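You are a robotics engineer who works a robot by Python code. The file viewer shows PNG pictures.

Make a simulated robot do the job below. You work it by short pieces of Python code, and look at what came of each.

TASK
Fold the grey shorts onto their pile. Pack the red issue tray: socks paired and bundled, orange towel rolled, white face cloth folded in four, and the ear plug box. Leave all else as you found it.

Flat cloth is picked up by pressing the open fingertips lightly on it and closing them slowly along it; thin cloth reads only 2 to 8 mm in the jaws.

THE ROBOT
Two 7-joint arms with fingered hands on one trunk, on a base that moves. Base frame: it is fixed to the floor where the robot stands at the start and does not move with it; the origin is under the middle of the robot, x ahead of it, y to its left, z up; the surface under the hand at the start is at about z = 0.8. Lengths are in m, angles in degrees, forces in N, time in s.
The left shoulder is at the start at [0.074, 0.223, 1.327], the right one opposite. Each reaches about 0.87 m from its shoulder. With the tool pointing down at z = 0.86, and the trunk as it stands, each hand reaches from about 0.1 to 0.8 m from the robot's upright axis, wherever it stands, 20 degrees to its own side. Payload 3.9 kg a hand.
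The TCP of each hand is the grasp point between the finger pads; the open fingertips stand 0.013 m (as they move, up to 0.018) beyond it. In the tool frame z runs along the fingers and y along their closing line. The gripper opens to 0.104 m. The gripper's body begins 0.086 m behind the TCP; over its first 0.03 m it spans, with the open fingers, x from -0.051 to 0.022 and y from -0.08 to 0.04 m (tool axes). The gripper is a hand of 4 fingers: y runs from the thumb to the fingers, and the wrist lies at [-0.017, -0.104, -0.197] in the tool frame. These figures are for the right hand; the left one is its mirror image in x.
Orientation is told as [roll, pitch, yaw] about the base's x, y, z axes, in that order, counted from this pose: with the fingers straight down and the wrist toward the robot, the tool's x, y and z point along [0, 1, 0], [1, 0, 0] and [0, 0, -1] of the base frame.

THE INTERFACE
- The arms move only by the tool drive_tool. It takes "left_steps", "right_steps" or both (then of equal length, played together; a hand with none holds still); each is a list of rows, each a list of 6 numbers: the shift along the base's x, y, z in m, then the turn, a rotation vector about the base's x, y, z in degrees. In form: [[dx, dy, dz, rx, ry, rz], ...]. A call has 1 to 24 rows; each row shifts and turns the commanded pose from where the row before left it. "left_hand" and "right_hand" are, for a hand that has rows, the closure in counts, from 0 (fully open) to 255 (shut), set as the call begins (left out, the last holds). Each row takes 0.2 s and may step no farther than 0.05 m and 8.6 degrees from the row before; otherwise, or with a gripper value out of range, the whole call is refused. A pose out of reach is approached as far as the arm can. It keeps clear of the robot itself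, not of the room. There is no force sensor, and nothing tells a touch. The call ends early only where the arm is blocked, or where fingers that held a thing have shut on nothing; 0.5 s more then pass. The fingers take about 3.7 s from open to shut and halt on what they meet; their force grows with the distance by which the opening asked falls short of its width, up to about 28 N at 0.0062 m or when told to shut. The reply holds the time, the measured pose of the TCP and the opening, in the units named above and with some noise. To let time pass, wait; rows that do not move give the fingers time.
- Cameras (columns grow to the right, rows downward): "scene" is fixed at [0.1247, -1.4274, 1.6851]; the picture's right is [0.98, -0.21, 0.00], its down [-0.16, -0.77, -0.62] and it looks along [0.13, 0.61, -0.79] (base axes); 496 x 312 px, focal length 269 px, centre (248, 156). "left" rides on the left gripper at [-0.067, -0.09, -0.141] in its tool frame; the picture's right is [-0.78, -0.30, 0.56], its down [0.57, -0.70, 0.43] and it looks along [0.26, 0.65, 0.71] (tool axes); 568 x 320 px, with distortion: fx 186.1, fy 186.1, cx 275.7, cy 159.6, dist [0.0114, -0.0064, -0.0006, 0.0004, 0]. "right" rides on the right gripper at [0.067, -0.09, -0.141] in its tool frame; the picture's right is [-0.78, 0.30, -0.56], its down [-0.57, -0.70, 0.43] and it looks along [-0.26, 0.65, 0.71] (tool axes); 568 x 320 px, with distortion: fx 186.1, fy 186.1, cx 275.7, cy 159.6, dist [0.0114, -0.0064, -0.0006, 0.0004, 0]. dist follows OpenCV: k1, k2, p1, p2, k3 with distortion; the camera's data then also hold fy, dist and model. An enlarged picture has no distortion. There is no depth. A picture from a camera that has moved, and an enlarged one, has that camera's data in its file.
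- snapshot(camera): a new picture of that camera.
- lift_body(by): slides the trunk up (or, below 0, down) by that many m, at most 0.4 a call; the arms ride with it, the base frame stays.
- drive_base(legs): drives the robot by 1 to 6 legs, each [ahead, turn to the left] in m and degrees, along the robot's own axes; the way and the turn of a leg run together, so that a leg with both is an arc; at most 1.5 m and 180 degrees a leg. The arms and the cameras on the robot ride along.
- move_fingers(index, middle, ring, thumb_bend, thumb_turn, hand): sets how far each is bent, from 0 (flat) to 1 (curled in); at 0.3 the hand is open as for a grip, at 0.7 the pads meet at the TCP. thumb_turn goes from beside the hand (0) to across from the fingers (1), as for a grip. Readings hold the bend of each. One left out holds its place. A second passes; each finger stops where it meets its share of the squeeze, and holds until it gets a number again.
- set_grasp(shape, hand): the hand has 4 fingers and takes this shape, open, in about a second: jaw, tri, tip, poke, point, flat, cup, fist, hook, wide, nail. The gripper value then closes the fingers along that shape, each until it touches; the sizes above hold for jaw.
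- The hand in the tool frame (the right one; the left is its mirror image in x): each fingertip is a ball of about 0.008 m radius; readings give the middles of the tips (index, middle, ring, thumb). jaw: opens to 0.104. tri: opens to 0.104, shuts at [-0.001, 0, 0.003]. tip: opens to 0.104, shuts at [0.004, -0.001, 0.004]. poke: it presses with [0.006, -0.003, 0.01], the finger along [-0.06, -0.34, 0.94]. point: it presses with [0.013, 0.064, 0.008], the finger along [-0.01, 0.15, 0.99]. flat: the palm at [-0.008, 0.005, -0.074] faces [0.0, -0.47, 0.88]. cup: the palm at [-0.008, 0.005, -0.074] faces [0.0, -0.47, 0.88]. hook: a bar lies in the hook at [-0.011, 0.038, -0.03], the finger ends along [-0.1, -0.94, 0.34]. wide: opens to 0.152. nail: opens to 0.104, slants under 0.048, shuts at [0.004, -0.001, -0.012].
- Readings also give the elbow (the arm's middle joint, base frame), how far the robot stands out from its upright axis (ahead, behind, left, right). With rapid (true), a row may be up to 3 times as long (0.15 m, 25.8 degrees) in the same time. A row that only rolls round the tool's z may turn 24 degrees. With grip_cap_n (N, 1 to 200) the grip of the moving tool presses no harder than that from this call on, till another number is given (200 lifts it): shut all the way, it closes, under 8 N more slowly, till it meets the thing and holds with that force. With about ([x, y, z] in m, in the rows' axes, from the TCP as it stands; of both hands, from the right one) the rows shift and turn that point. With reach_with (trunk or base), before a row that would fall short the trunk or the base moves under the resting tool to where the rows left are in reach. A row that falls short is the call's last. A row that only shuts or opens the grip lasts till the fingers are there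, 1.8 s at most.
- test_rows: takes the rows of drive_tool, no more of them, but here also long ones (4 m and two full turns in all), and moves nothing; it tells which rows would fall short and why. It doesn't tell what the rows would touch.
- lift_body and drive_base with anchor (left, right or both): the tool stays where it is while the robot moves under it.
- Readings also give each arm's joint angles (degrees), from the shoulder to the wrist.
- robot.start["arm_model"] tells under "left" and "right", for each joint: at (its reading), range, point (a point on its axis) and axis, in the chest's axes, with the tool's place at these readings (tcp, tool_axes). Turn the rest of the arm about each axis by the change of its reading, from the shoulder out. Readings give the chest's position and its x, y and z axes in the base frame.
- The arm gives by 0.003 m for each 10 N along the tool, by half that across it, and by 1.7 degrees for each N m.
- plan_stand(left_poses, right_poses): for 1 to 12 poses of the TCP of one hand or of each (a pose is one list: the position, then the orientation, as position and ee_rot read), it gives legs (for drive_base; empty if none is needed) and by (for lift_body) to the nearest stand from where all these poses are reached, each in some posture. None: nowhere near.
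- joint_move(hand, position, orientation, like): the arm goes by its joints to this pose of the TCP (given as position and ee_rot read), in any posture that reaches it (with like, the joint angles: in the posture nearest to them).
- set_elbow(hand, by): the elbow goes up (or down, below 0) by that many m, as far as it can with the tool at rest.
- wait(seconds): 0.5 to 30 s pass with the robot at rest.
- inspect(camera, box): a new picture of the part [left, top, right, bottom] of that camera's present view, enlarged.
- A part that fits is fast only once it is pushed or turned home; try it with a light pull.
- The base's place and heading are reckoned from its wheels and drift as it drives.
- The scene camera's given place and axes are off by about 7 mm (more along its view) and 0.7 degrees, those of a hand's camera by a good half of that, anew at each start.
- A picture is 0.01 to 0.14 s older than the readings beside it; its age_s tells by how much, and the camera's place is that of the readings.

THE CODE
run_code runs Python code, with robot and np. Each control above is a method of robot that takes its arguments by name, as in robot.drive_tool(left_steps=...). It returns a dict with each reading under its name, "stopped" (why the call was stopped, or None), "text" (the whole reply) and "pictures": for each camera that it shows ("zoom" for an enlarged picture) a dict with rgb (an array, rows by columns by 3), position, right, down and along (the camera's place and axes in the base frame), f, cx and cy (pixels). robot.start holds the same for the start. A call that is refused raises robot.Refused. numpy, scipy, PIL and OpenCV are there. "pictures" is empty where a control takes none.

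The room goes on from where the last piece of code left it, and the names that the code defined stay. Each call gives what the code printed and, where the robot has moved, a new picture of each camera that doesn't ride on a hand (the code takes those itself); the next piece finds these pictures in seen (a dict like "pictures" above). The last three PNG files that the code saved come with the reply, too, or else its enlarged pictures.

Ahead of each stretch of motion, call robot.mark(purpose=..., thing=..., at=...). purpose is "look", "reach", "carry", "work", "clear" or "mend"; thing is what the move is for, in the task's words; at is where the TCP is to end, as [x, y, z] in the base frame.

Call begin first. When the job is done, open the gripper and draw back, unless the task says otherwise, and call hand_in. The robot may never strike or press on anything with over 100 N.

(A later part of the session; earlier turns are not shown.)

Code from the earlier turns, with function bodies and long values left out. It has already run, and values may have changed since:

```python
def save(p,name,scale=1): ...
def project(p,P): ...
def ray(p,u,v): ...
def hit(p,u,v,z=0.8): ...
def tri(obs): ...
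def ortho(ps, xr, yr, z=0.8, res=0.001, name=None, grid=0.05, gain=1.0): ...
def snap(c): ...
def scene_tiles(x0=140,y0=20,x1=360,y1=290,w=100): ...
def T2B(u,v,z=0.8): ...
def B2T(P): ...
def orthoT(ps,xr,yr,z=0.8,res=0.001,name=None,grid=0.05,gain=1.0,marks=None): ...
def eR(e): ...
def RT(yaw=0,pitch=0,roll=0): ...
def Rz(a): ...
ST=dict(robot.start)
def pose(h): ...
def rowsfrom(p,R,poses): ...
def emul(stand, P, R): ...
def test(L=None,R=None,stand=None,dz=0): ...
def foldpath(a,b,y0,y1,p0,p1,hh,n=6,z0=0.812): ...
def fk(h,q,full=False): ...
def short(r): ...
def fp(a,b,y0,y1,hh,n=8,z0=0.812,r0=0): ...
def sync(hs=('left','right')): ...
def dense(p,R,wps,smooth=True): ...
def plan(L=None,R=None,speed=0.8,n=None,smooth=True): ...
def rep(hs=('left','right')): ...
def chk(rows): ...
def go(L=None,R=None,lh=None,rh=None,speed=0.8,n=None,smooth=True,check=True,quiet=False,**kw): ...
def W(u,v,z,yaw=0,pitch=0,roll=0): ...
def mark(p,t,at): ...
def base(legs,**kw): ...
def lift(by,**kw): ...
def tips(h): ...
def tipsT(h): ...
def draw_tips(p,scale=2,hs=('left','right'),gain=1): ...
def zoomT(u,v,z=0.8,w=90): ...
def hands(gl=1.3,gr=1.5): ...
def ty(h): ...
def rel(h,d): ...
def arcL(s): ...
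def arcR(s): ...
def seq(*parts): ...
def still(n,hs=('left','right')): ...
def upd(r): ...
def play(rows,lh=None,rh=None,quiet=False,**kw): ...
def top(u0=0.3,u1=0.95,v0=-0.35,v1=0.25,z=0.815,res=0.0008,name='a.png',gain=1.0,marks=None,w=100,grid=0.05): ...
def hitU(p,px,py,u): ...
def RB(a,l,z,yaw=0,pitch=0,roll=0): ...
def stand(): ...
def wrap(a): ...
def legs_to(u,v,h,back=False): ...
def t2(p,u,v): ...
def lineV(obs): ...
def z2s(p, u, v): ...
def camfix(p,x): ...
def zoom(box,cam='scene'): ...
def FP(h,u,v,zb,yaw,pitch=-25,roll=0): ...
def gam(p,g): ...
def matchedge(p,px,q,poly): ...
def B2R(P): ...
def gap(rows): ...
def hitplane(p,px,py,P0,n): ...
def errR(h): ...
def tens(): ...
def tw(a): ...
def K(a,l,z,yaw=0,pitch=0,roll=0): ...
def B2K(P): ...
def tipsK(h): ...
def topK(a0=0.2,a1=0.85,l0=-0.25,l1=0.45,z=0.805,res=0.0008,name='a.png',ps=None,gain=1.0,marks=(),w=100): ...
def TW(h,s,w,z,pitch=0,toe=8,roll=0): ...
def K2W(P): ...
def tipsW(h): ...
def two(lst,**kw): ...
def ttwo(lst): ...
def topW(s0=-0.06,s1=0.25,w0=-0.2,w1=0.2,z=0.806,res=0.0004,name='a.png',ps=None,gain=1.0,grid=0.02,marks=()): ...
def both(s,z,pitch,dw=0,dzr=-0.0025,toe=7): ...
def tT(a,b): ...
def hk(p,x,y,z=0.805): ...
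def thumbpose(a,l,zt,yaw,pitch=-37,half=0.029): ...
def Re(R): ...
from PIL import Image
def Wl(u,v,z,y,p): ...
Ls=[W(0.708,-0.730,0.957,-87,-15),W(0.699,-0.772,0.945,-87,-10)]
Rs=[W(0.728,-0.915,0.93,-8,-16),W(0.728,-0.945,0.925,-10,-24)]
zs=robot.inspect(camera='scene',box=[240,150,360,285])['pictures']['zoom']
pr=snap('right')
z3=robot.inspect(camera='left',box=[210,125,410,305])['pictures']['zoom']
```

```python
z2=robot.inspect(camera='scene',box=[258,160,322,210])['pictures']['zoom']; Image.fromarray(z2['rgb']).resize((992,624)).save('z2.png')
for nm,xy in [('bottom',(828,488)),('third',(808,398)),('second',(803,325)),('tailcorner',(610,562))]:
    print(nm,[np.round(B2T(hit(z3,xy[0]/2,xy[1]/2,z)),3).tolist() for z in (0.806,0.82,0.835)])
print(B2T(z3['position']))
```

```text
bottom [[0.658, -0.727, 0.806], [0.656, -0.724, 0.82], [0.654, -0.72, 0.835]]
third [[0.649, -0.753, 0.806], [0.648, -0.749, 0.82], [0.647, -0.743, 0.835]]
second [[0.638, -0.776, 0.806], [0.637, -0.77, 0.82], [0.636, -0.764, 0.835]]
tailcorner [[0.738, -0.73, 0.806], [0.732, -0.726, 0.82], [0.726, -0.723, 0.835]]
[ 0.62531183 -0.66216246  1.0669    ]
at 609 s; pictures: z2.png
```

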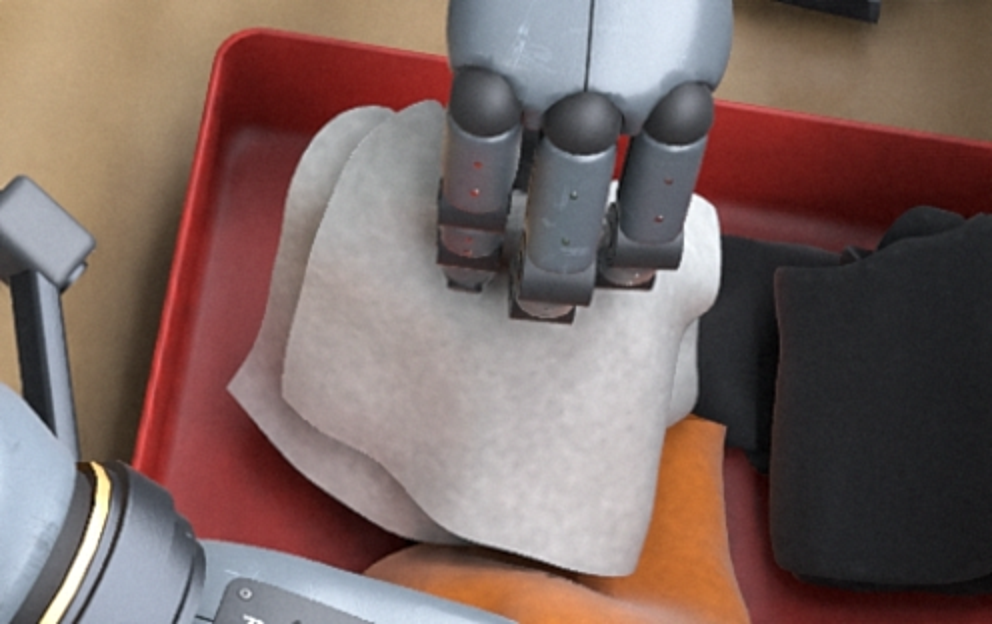

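```python
u0,v0,h0=stand()
Rl=[W(0.717,-0.927,0.87,-33,0),W(0.717,-0.927,0.832,-33,0),W(0.765,-0.945,0.832,0,0),W(0.817,-0.936,0.832,30,0),W(0.80,-0.92,0.92,20,-10)]
Ll=[W(0.70,-0.772,0.96,-87,-10),W(0.70,-0.69,0.86,-87,0),W(0.675,-0.84,0.88,-87,0),W(0.675,-0.84,0.835,-87,0),W(0.69,-0.80,0.835,-87,0)]
for hd in (-35,-25,-18,-10,0):
    for dz in (0,-0.08):
        print(hd,dz,short(test(L=Ll,R=Rl,stand=(u0,v0,hd),dz=dz)))
orthoT([zs],(0.6,0.93),(-1.02,-0.62),0.825,0.0005,'a.png')
orthoT([pr],(0.6,0.93),(-1.02,-0.62),0.825,0.0005,'b.png')
```

```text
-35 0 r:3, 4, 5 the arm is stretched 0.006 4.0
-35 -0.08 r:4, 5 the arm is stretched 0.042 24.0
-25 0 r:4, 5 the arm is stretched 0.036 20.0
-25 -0.08 r:4 the arm is stretched 0.019 11.0
-18 0 l:3, 4, 5 the arm would meet the robot's body 0.029 0.0 | r:4 the arm is stretched 0.021 13.0
-18 -0.08 r:4 the arm is stretched 0.006 3.0
-10 0 l:3, 4, 5 the arm would meet the robot's body 0.065 0.0 | r:4 the arm is stretched 0.008 4.0
-10 -0.08 l:3, 4, 5 the arm would meet the robot's body 0.038 0.0
0 0 l:1, 3, 4, 5 the arm would meet the robot's body 0.013 1.0
0 -0.08 l:3, 4, 5 the arm would meet the robot's body 0.11 0.0
at 612 s; pictures: scene, a.png, b.png
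```

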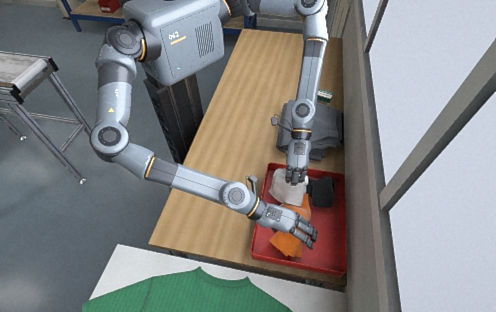

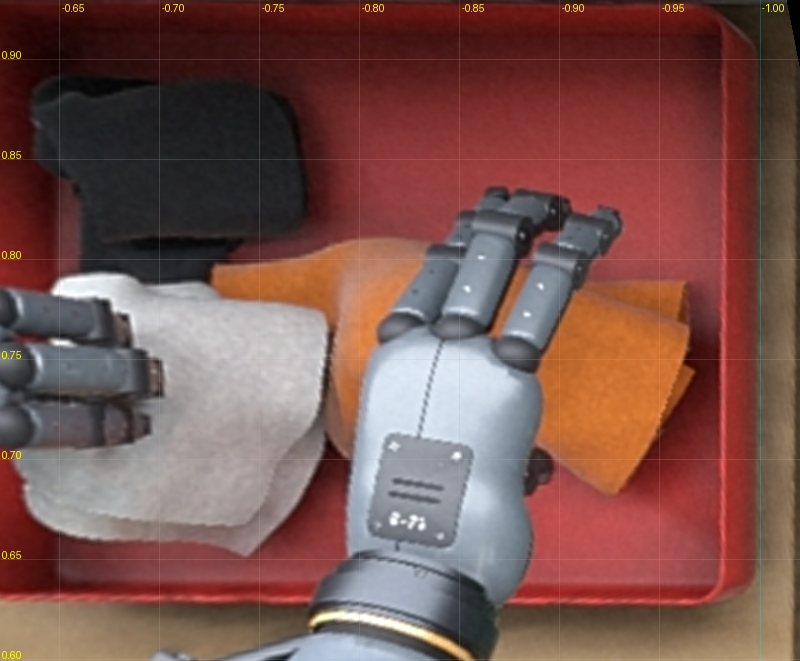

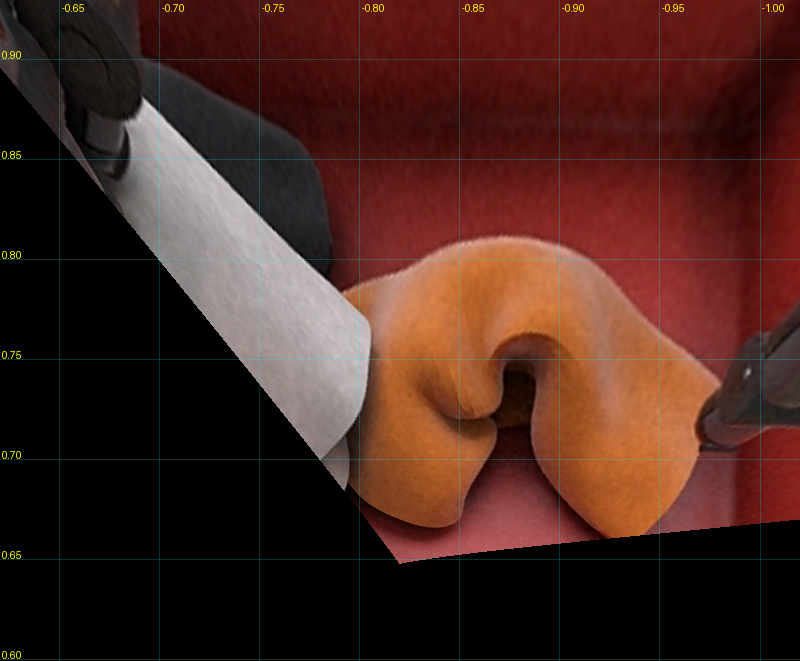

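```python
for yf,pf in ((15,-15),(5,-15),(0,-10),(10,-22)):
  Rl=[W(0.712,-0.932,0.87,-33,-8),W(0.712,-0.932,0.832,-33,-8),W(0.765,-0.95,0.832,(yf-33)/2,pf),W(0.812,-0.947,0.832,yf,pf),W(0.80,-0.93,0.92,yf,pf)]
  for hd,dz in ((h0,-0.08),(h0,-0.14),(-25,-0.08),(-25,-0.12)):
        print(yf,pf,hd,dz,short(test(L=Ll,R=Rl,stand=(u0,v0,hd),dz=dz)))
print(ST.keys())
```

```text
15 -15 -35.099999999999994 -0.08 r:4, 5 joint 3 at its end (1 is at the shoulder) 0.015 8.0
15 -15 -35.099999999999994 -0.14 r:4 the arm is stretched 0.006 3.0
15 -15 -25 -0.08 
15 -15 -25 -0.12 
5 -15 -35.099999999999994 -0.08 r:4 joint 3 at its end (1 is at the shoulder) 0.005 2.0
5 -15 -35.099999999999994 -0.14 
5 -15 -25 -0.08 
5 -15 -25 -0.12 
0 -10 -35.099999999999994 -0.08 r:4 the arm is stretched 0.003 1.0
0 -10 -35.099999999999994 -0.14 
0 -10 -25 -0.08 
0 -10 -25 -0.12 
10 -22 -35.099999999999994 -0.08 r:4 the arm is stretched 0.006 3.0
10 -22 -35.099999999999994 -0.14 
10 -22 -25 -0.08 
10 -22 -25 -0.12 
dict_keys(['stopped', 'text', 'clock', 'left_position', 'left_ee_rot', 'left_gripper_width', 'left_shape', 'left_bend', 'left_fingertips', 'left_joint angles', 'left_elbow', 'right_position', 'right_ee_rot', 'right_gripper_width', 'right_shape', 'right_bend', 'right_fingertips', 'right_joint angles', 'right_elbow', 'trunk travel left (down, up)', 'robot x, y, heading', 'stands out', 'chest position', 'chest axes', 'pictures', 'arm_model', "left joints allow a turn about the tool's z of", "right joints allow a turn about the tool's z of"])
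at 616 s; pictures: scene
```

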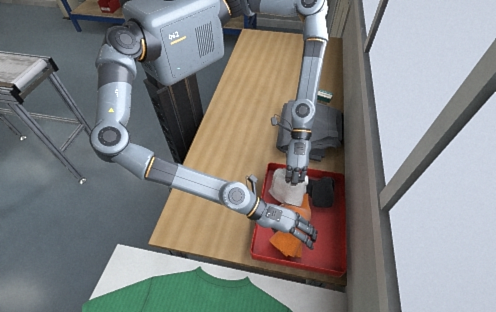

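```python
Rp=W(0.711,-0.930,0.835,-33,-6)
mark('mend','orange towel roll',Rp)
r=upd(robot.lift_body(by=-0.135,anchor='both')); sync(); rep()
go(R=[W(0.713,-0.932,0.89,-30,-8)],rh=175,n=10,grip_cap_n=20)
go(R=[Rp],n=4)
print(tipsT('right'))
zs=robot.inspect(camera='scene',box=[240,150,360,285])['pictures']['zoom']; Image.fromarray(zs['rgb']).resize((992,624)).save('z1.png')
pr=snap('right'); save(pr,'r.png',2)
save(snap('scene'),'s.png',2)
```

```text
l T [ 0.6987 -0.7722  0.9447] rpyT [  0.3 -10.3 -87. ] err [0. 0. 0.] w 0.0021 bend [0.7, 0.7, 0.72, 0.64, 1.0] q [118, 46, -132, 97, 17, 5, 106]
r T [ 0.7266 -0.942   0.9262] rpyT [ -0.8 -24.3 -10. ] err [0. 0. 0.] w 0.0958 bend [0.3, 0.3, 0.3, 0.36, 0.98] q [72, 66, -86, 93, 32, -17, 66]
  t 618.8 chest z 1.1207 base [0.0406, -0.4358, -58.4] stopped None
r T [ 0.7127 -0.932   0.8901] rpyT [  0.   -8.1 -30.2] err [-0.3 -0.   0.1] w 0.0336 bend [0.58, 0.57, 0.57, 0.57, 1.0] q [79, 59, -90, 94, 47, -44, 71]
  t 621.3 chest z 1.1207 base [0.0406, -0.4358, -58.4] stopped None
r T [ 0.711  -0.9293  0.8356] rpyT [ -0.2  -6.2 -33. ] err [-0.   0.7  0.6] w 0.0336 bend [0.57, 0.57, 0.57, 0.57, 1.0] q [75, 55, -92, 89, 42, -44, 76]
  t 622.6 chest z 1.1219 base [0.0406, -0.4358, -58.4] stopped None
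[[ 0.73724921 -0.93408999  0.83341675]
 [ 0.72553994 -0.95128108  0.83484833]
 [ 0.71432915 -0.96962096  0.83870927]
 [ 0.69050658 -0.9155318   0.82990539]]
at 623 s; pictures: scene, z1.png, r.png, s.png
```

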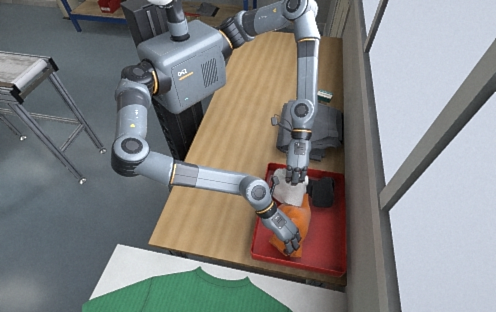

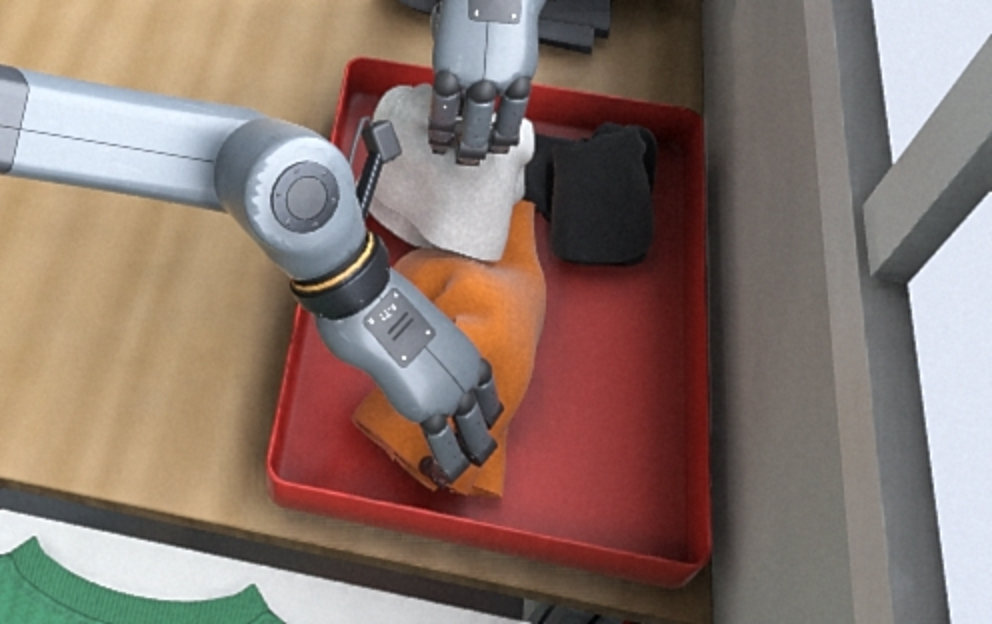

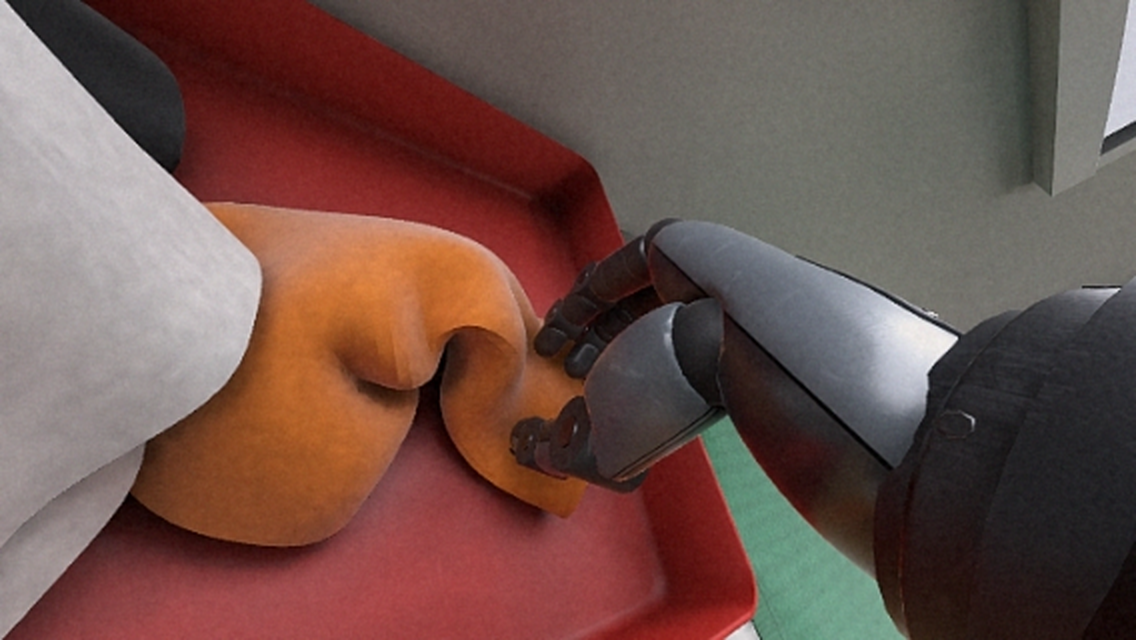

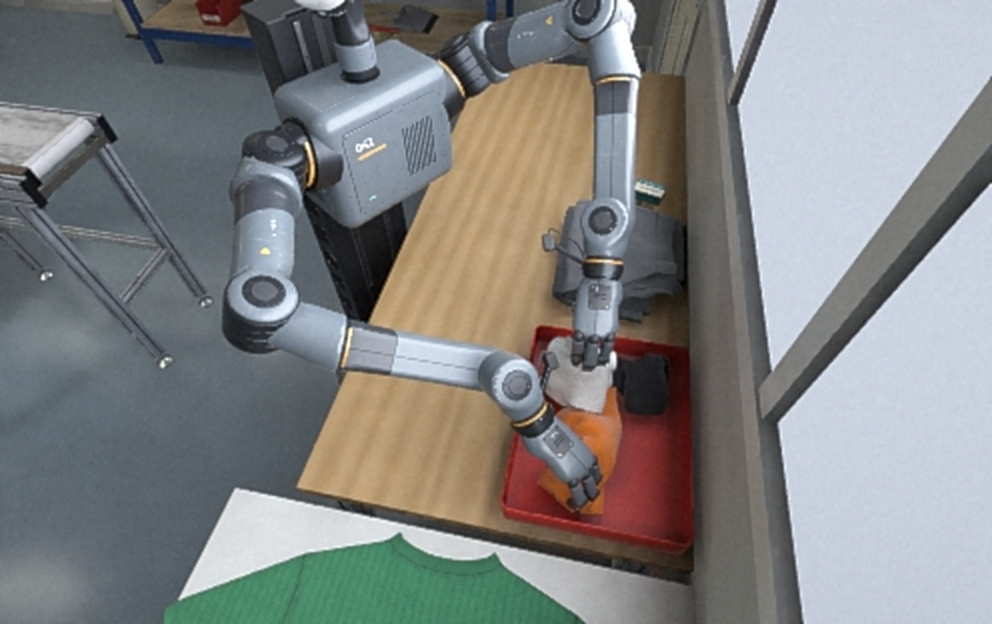

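```python
go(R=[W(0.711,-0.930,0.8295,-33,-4)],n=2)
go(R=[W(0.733,-0.944,0.8295,-20,-4),W(0.765,-0.950,0.8295,-6,-5)],n=8)
print(tipsT('right'))
zs=robot.inspect(camera='scene',box=[240,150,360,285])['pictures']['zoom']; Image.fromarray(zs['rgb']).resize((992,624)).save('z1.png')
pr=snap('right'); save(pr,'r.png',2)
```

```text
r T [ 0.7112 -0.9297  0.8325] rpyT [  0.   -4.4 -33.1] err [0.2 0.3 3. ] w 0.0336 bend [0.57, 0.57, 0.57, 0.57, 1.0] q [76, 54, -92, 88, 46, -44, 73]
  t 623.4 chest z 1.1219 base [0.0406, -0.4358, -58.4] stopped None
r T [ 0.7627 -0.9497  0.8315] rpyT [ 0.1 -4.8 -6.4] err [-2.3  0.3  2. ] w 0.0351 bend [0.58, 0.58, 0.6, 0.56, 1.0] q [79, 43, -90, 63, 90, -30, 11]
  t 625.5 chest z 1.1215 base [0.0406, -0.4358, -58.4] stopped None
[[ 0.78773617 -0.94339456  0.83073375]
 [ 0.78561537 -0.96277788  0.83010194]
 [ 0.78046893 -0.98192754  0.83212548]
 [ 0.73734416 -0.94679809  0.82624362]]
at 626 s; pictures: scene, z1.png, r.png
```

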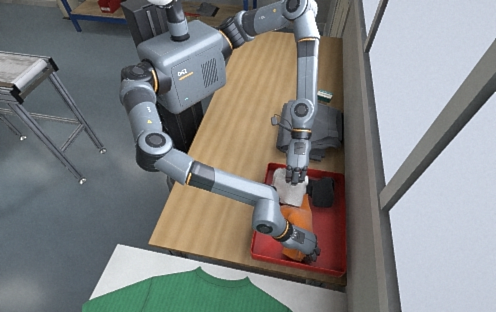

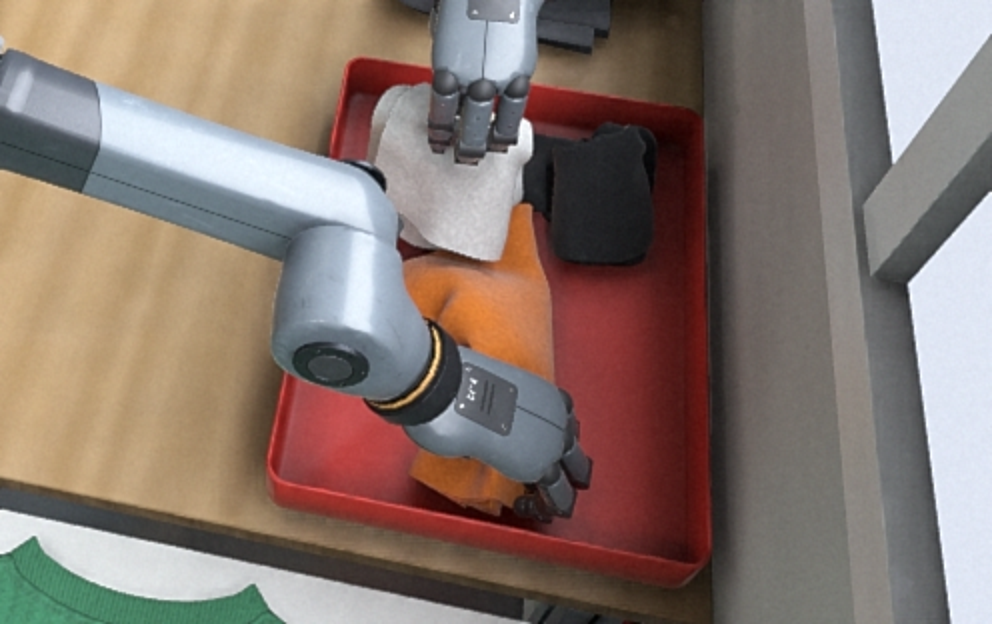

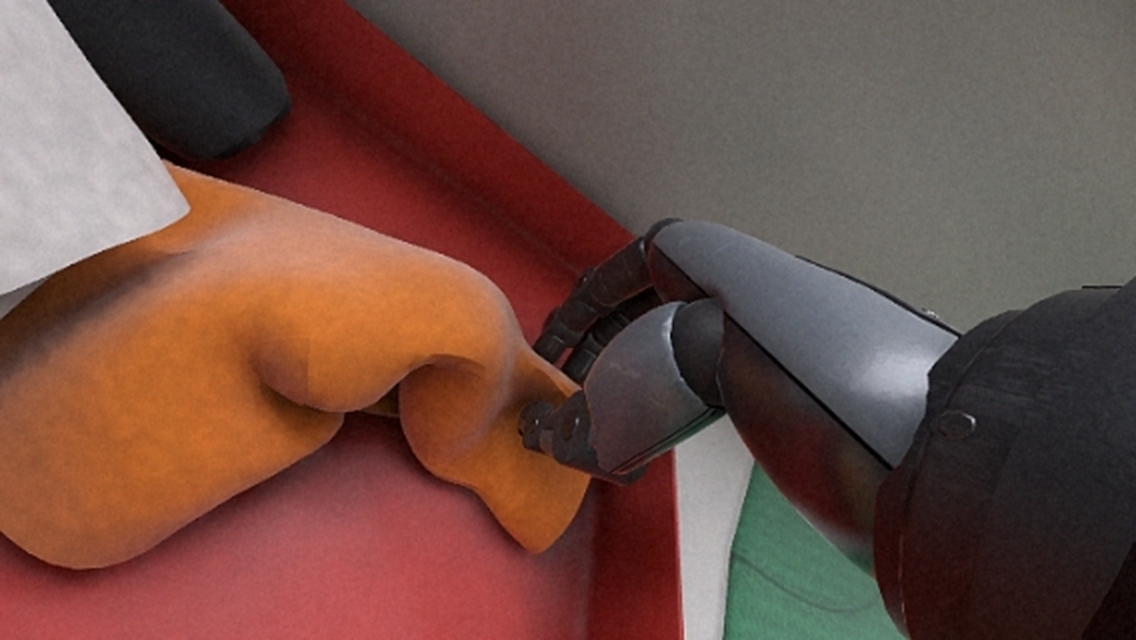

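```python
Rp=W(0.742,-0.938,0.885,-8,0)
mark('mend','orange towel roll',W(0.742,-0.938,0.82,-8,3))
go(R=[W(0.762,-0.948,0.86,-6,-5)],n=2,quiet=True)
go(R=[Rp],rh=0,n=4)
print(tipsT('right'))
zs=robot.inspect(camera='scene',box=[240,150,360,285])['pictures']['zoom']; Image.fromarray(zs['rgb']).resize((992,624)).save('z1.png')
pr=snap('right'); save(pr,'r.png',2)
orthoT([pr],(0.6,0.93),(-1.02,-0.62),0.82,0.0005,'b.png')
```

```text
r T [ 0.7421 -0.9368  0.8847] rpyT [ 0.  -0.1 -8.1] err [ 0.1  1.2 -0.3] w 0.0943 bend [0.31, 0.3, 0.3, 0.35, 0.98] q [86, 50, -92, 74, 90, -38, 18]
  t 629.1 chest z 1.1181 base [0.0406, -0.4358, -58.4] stopped None
[[ 0.80295504 -0.93261976  0.8822042 ]
 [ 0.79997233 -0.95573005  0.88030473]
 [ 0.79613159 -0.9798293   0.88420402]
 [ 0.68295508 -0.92907626  0.88329598]]
at 630 s; pictures: scene, z1.png, r.png, b.png
```

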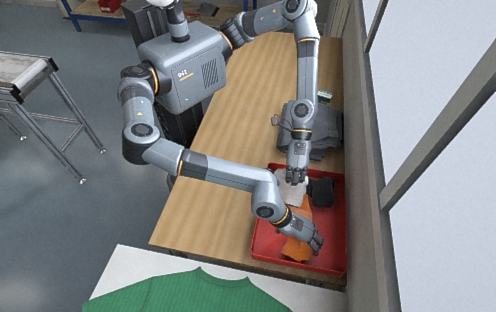

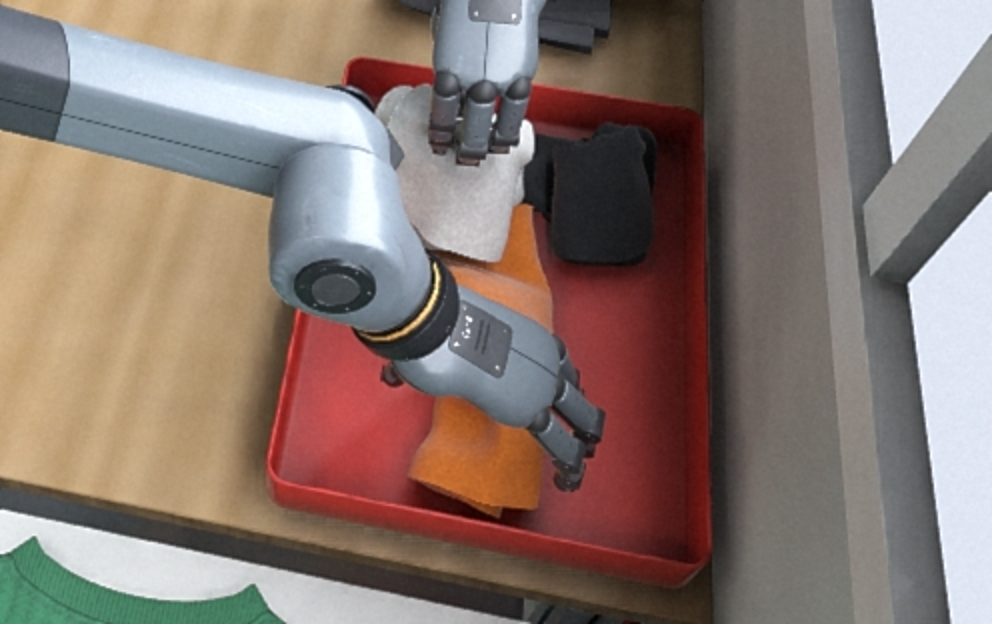

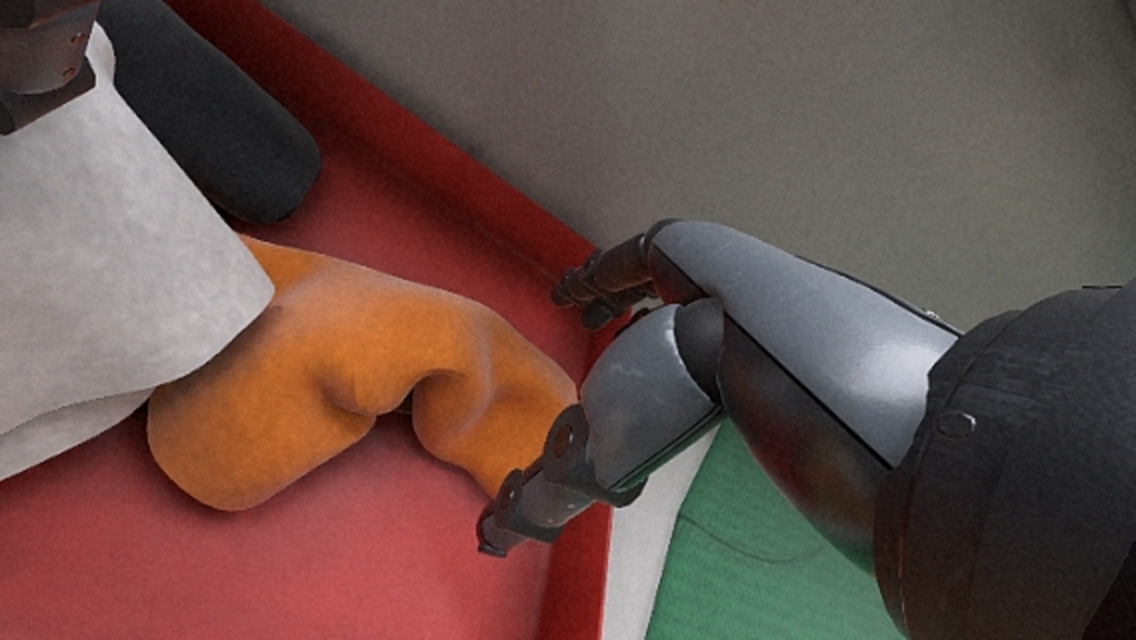

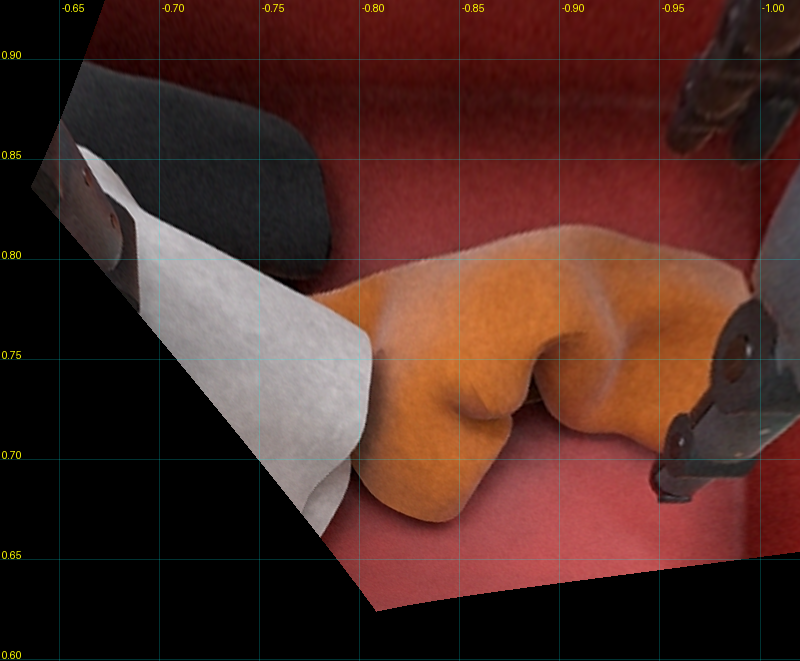

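```python
R1=W(0.748,-0.940,0.8215,-6,2)
print(short(test(R=[R1,W(0.78,-0.948,0.835,5,-12),W(0.808,-0.945,0.835,12,-22)])))
print(robot.start['arm_model']['right'].keys() if isinstance(robot.start['arm_model']['right'],dict) else robot.start['arm_model']['right'])
go(R=[W(0.748,-0.940,0.86,-6,2),R1],n=5)
print(tipsT('right'))
zs=robot.inspect(camera='scene',box=[240,150,360,285])['pictures']['zoom']; Image.fromarray(zs['rgb']).resize((992,624)).save('z1.png')
pr=snap('right'); save(pr,'r.png',2)
```

```text
dict_keys(['at', 'range', 'point', 'axis', 'slides', 'tcp', 'tool_axes'])
r T [ 0.7488 -0.9392  0.8213] rpyT [-0.   1.9 -6.2] err [ 0.8  0.8 -0.2] w 0.0943 bend [0.31, 0.3, 0.3, 0.35, 0.98] q [81, 42, -92, 63, 93, -36, 10]
  t 633.4 chest z 1.1209 base [0.0406, -0.4358, -58.4] stopped None
[[ 0.80937495 -0.93303317  0.81672207]
 [ 0.80709402 -0.95622246  0.81481316]
 [ 0.80418994 -0.98045054  0.81872428]
 [ 0.6894336  -0.93348221  0.82197676]]
at 634 s; pictures: scene, z1.png, r.png
```

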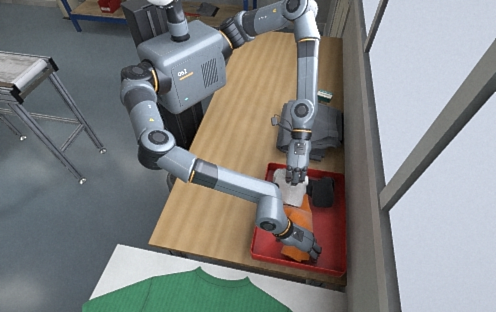

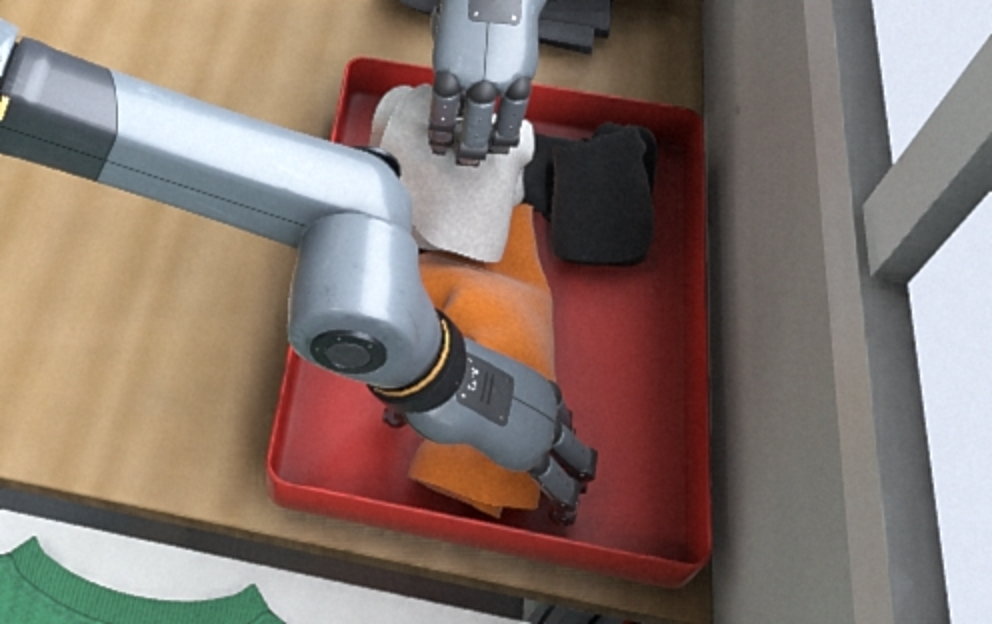

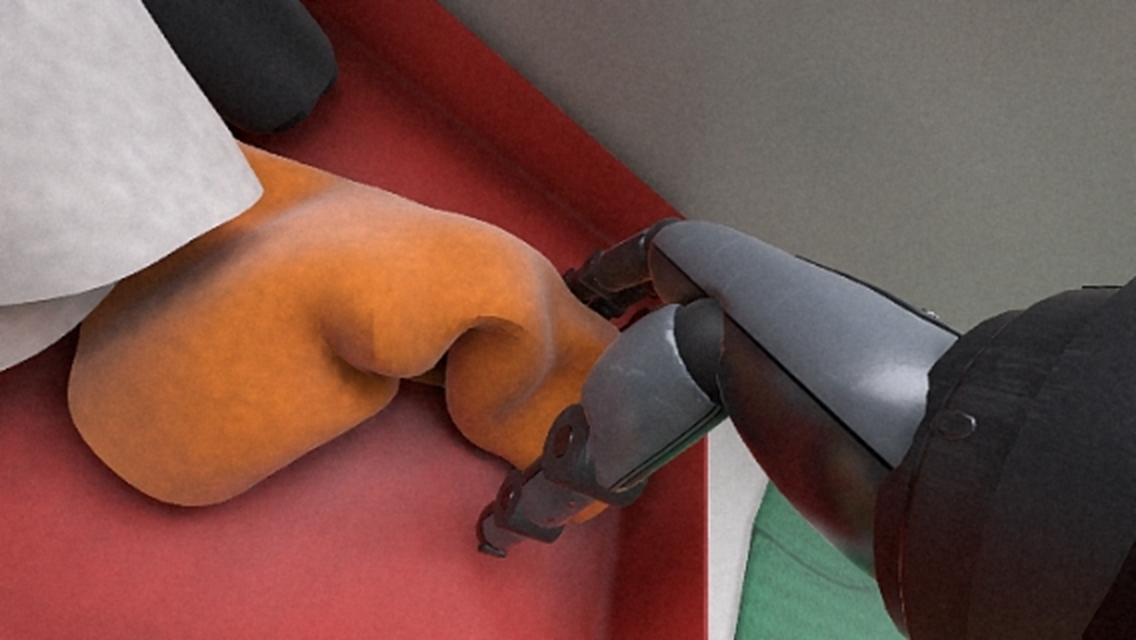

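```python
go(R=[W(0.762,-0.943,0.8205,-6,0)],rh=175,n=12,smooth=False,grip_cap_n=8)
print(tipsT('right'))
pr=snap('right'); save(pr,'r0.png',2)
Rp=W(0.806,-0.946,0.832,12,-14)
mark('mend','orange towel roll',Rp)
go(R=[W(0.784,-0.948,0.828,3,-7),Rp],n=7)
print(tipsT('right'))
zs=robot.inspect(camera='scene',box=[240,150,360,285])['pictures']['zoom']; Image.fromarray(zs['rgb']).resize((992,624)).save('z1.png')
pr=snap('right'); save(pr,'r.png',2)
```

```text
r T [ 0.7622 -0.942   0.8205] rpyT [ 0.1  0.  -6.2] err [0.2 1.  0. ] w 0.0265 bend [0.63, 0.61, 0.65, 0.6, 1.0] q [80, 39, -90, 59, 94, -35, 8]
  t 639.0 chest z 1.1209 base [0.0406, -0.4358, -58.4] stopped None
[[ 0.78074271 -0.93601396  0.81761397]
 [ 0.78206853 -0.95436533  0.81808238]
 [ 0.77201127 -0.97379538  0.81954677]
 [ 0.74051034 -0.93969038  0.8176    ]]
r T [ 0.8066 -0.9445  0.8314] rpyT [ -0.1 -14.3  12. ] err [ 0.6  1.5 -0.6] w 0.0256 bend [0.63, 0.61, 0.65, 0.6, 1.0] q [73, 20, -45, 22, 98, -47, -52]
  t 641.1 chest z 1.1202 base [0.0406, -0.4358, -58.4] stopped None
[[ 0.82248159 -0.9329363   0.83297291]
 [ 0.8282476  -0.95195265  0.8336448 ]
 [ 0.82562595 -0.97162443  0.83383986]
 [ 0.78567525 -0.94750663  0.82334542]]
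at 642 s; pictures: scene, r0.png, z1.png, r.png
```

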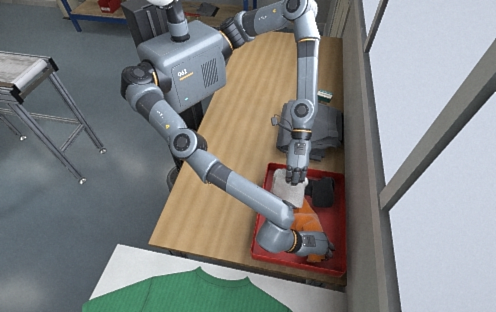

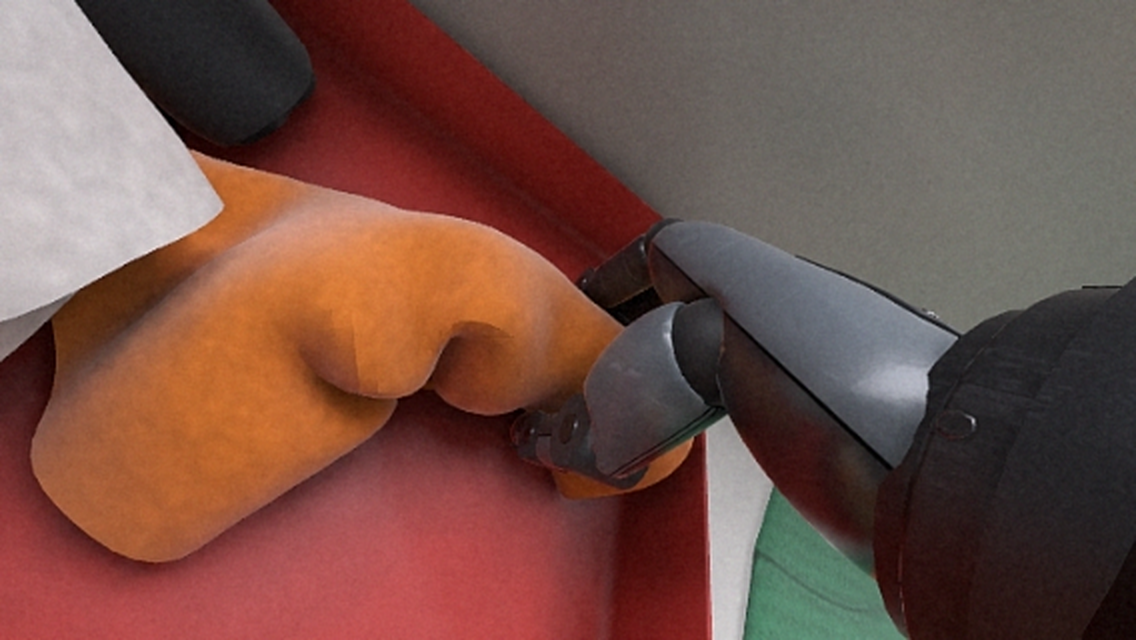

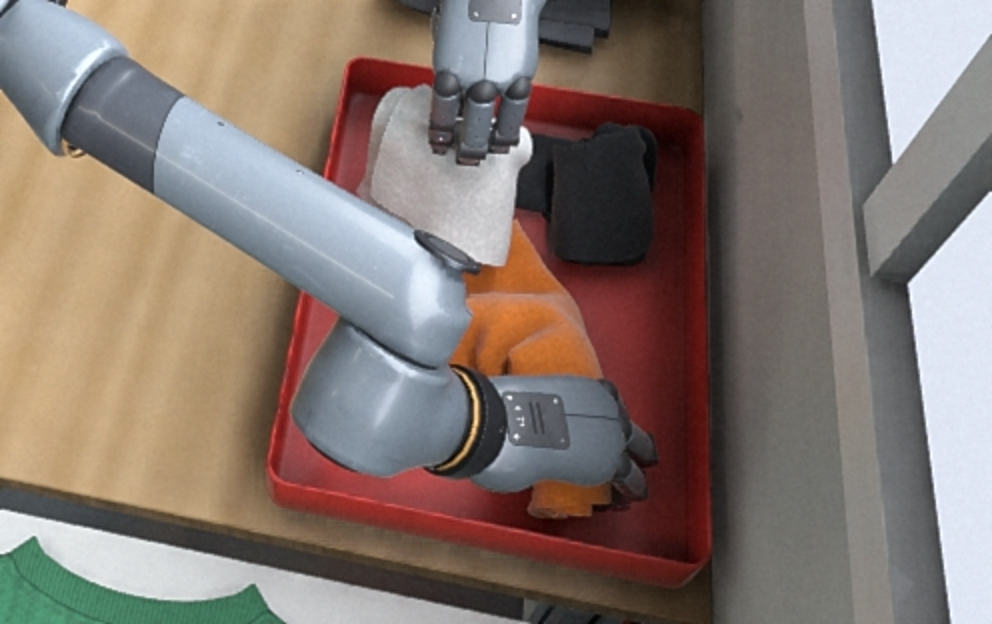

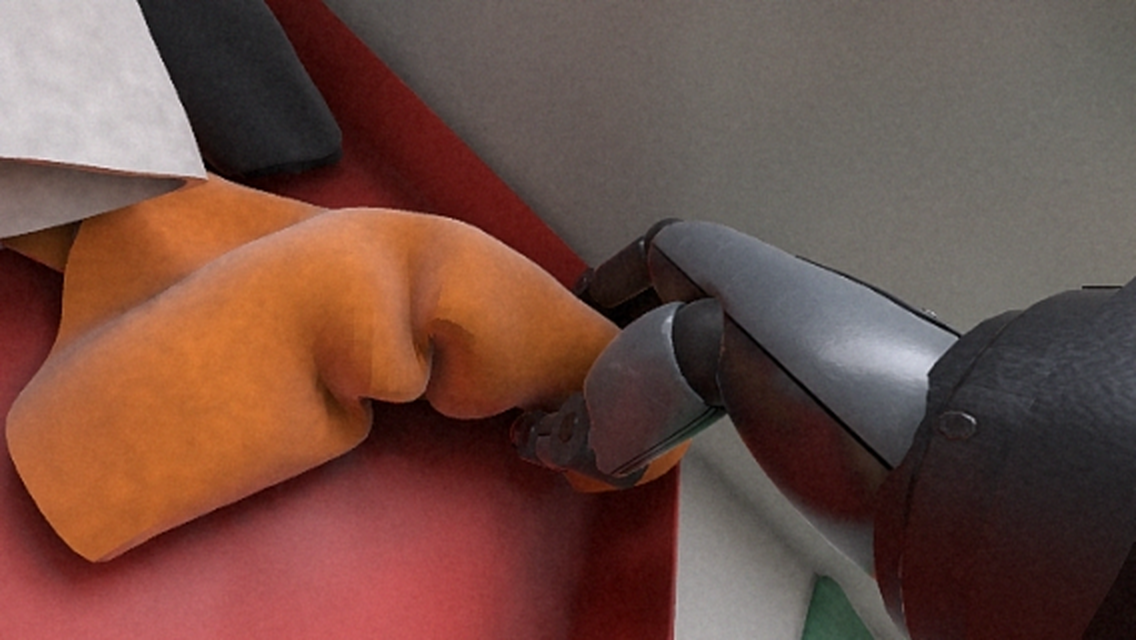

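```python
z3=robot.inspect(camera='left',box=[210,125,410,305])['pictures']['zoom']; Image.fromarray(z3['rgb']).resize((1136,640)).save('z3.png')
orthoT([pr],(0.6,0.93),(-1.02,-0.62),0.82,0.0005,'b.png')
save(snap('left'),'l.png',2)
print(ST['right_elbow'],B2T(np.array(ST['right_elbow'])),B2T(np.array(ST['left_elbow'])))
```

```text
[0.0401, -0.8781, 1.073] [ 0.38415821 -0.79062639  1.073     ] [ 0.65475746 -0.33209737  1.2869    ]
at 642 s; pictures: z3.png, b.png, l.png
```

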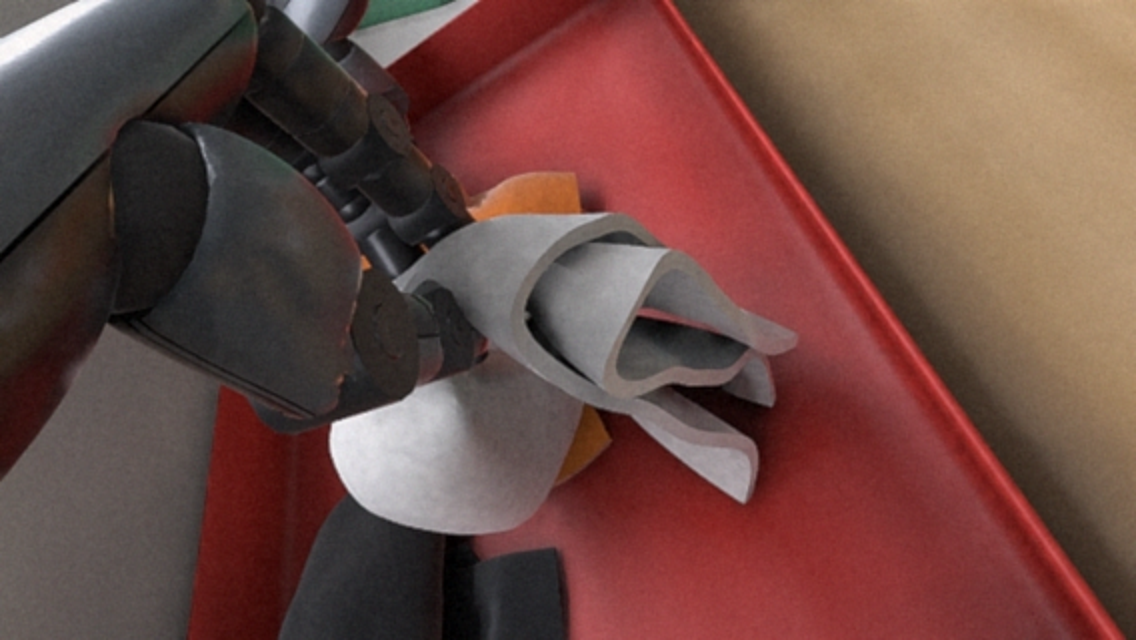

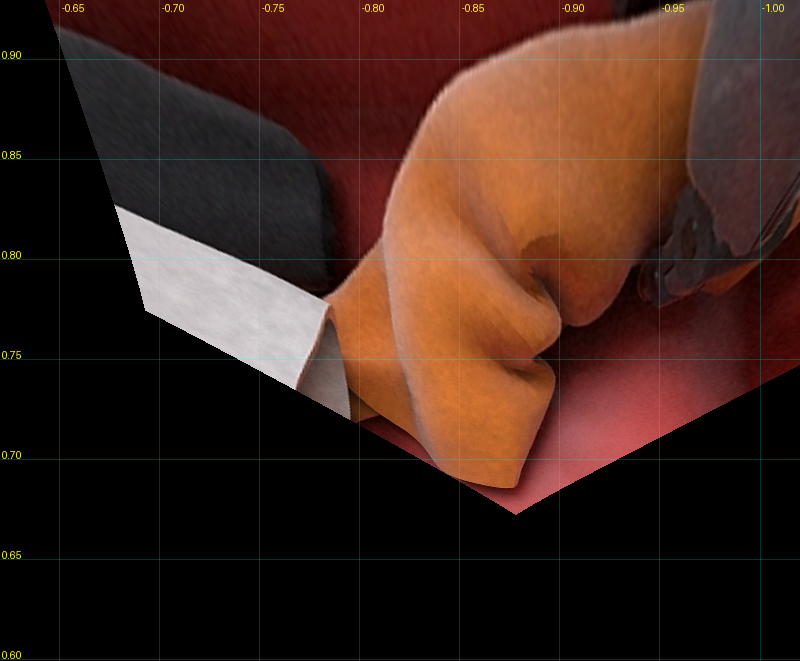

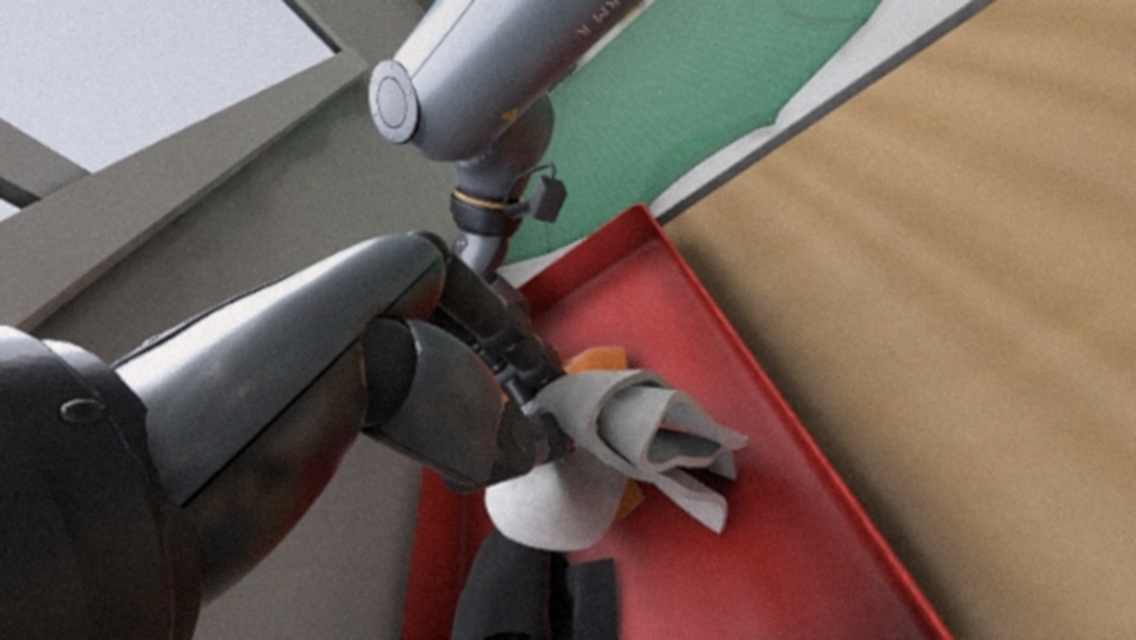

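```python
mark('carry','white face cloth',W(0.70,-0.69,0.86,-87,-10))
go(L=[W(0.699,-0.790,0.968,-87,-22)],n=4)
z3=robot.inspect(camera='left',box=[210,125,410,305])['pictures']['zoom']; Image.fromarray(z3['rgb']).resize((1136,640)).save('z3.png')
z2=robot.inspect(camera='scene',box=[258,160,322,210])['pictures']['zoom']; Image.fromarray(z2['rgb']).resize((992,624)).save('z2.png')
save(snap('right'),'r.png',2)
```

```text
l T [ 0.6988 -0.79    0.9669] rpyT [ -0.1 -21.7 -86.9] err [-0.2 -0.  -1.1] w 0.0021 bend [0.7, 0.7, 0.72, 0.64, 1.0] q [103, 54, -114, 100, 10, -3, 100]
  t 643.1 chest z 1.1203 base [0.0406, -0.4358, -58.4] stopped None
at 644 s; pictures: scene, z3.png, z2.png, r.png
```

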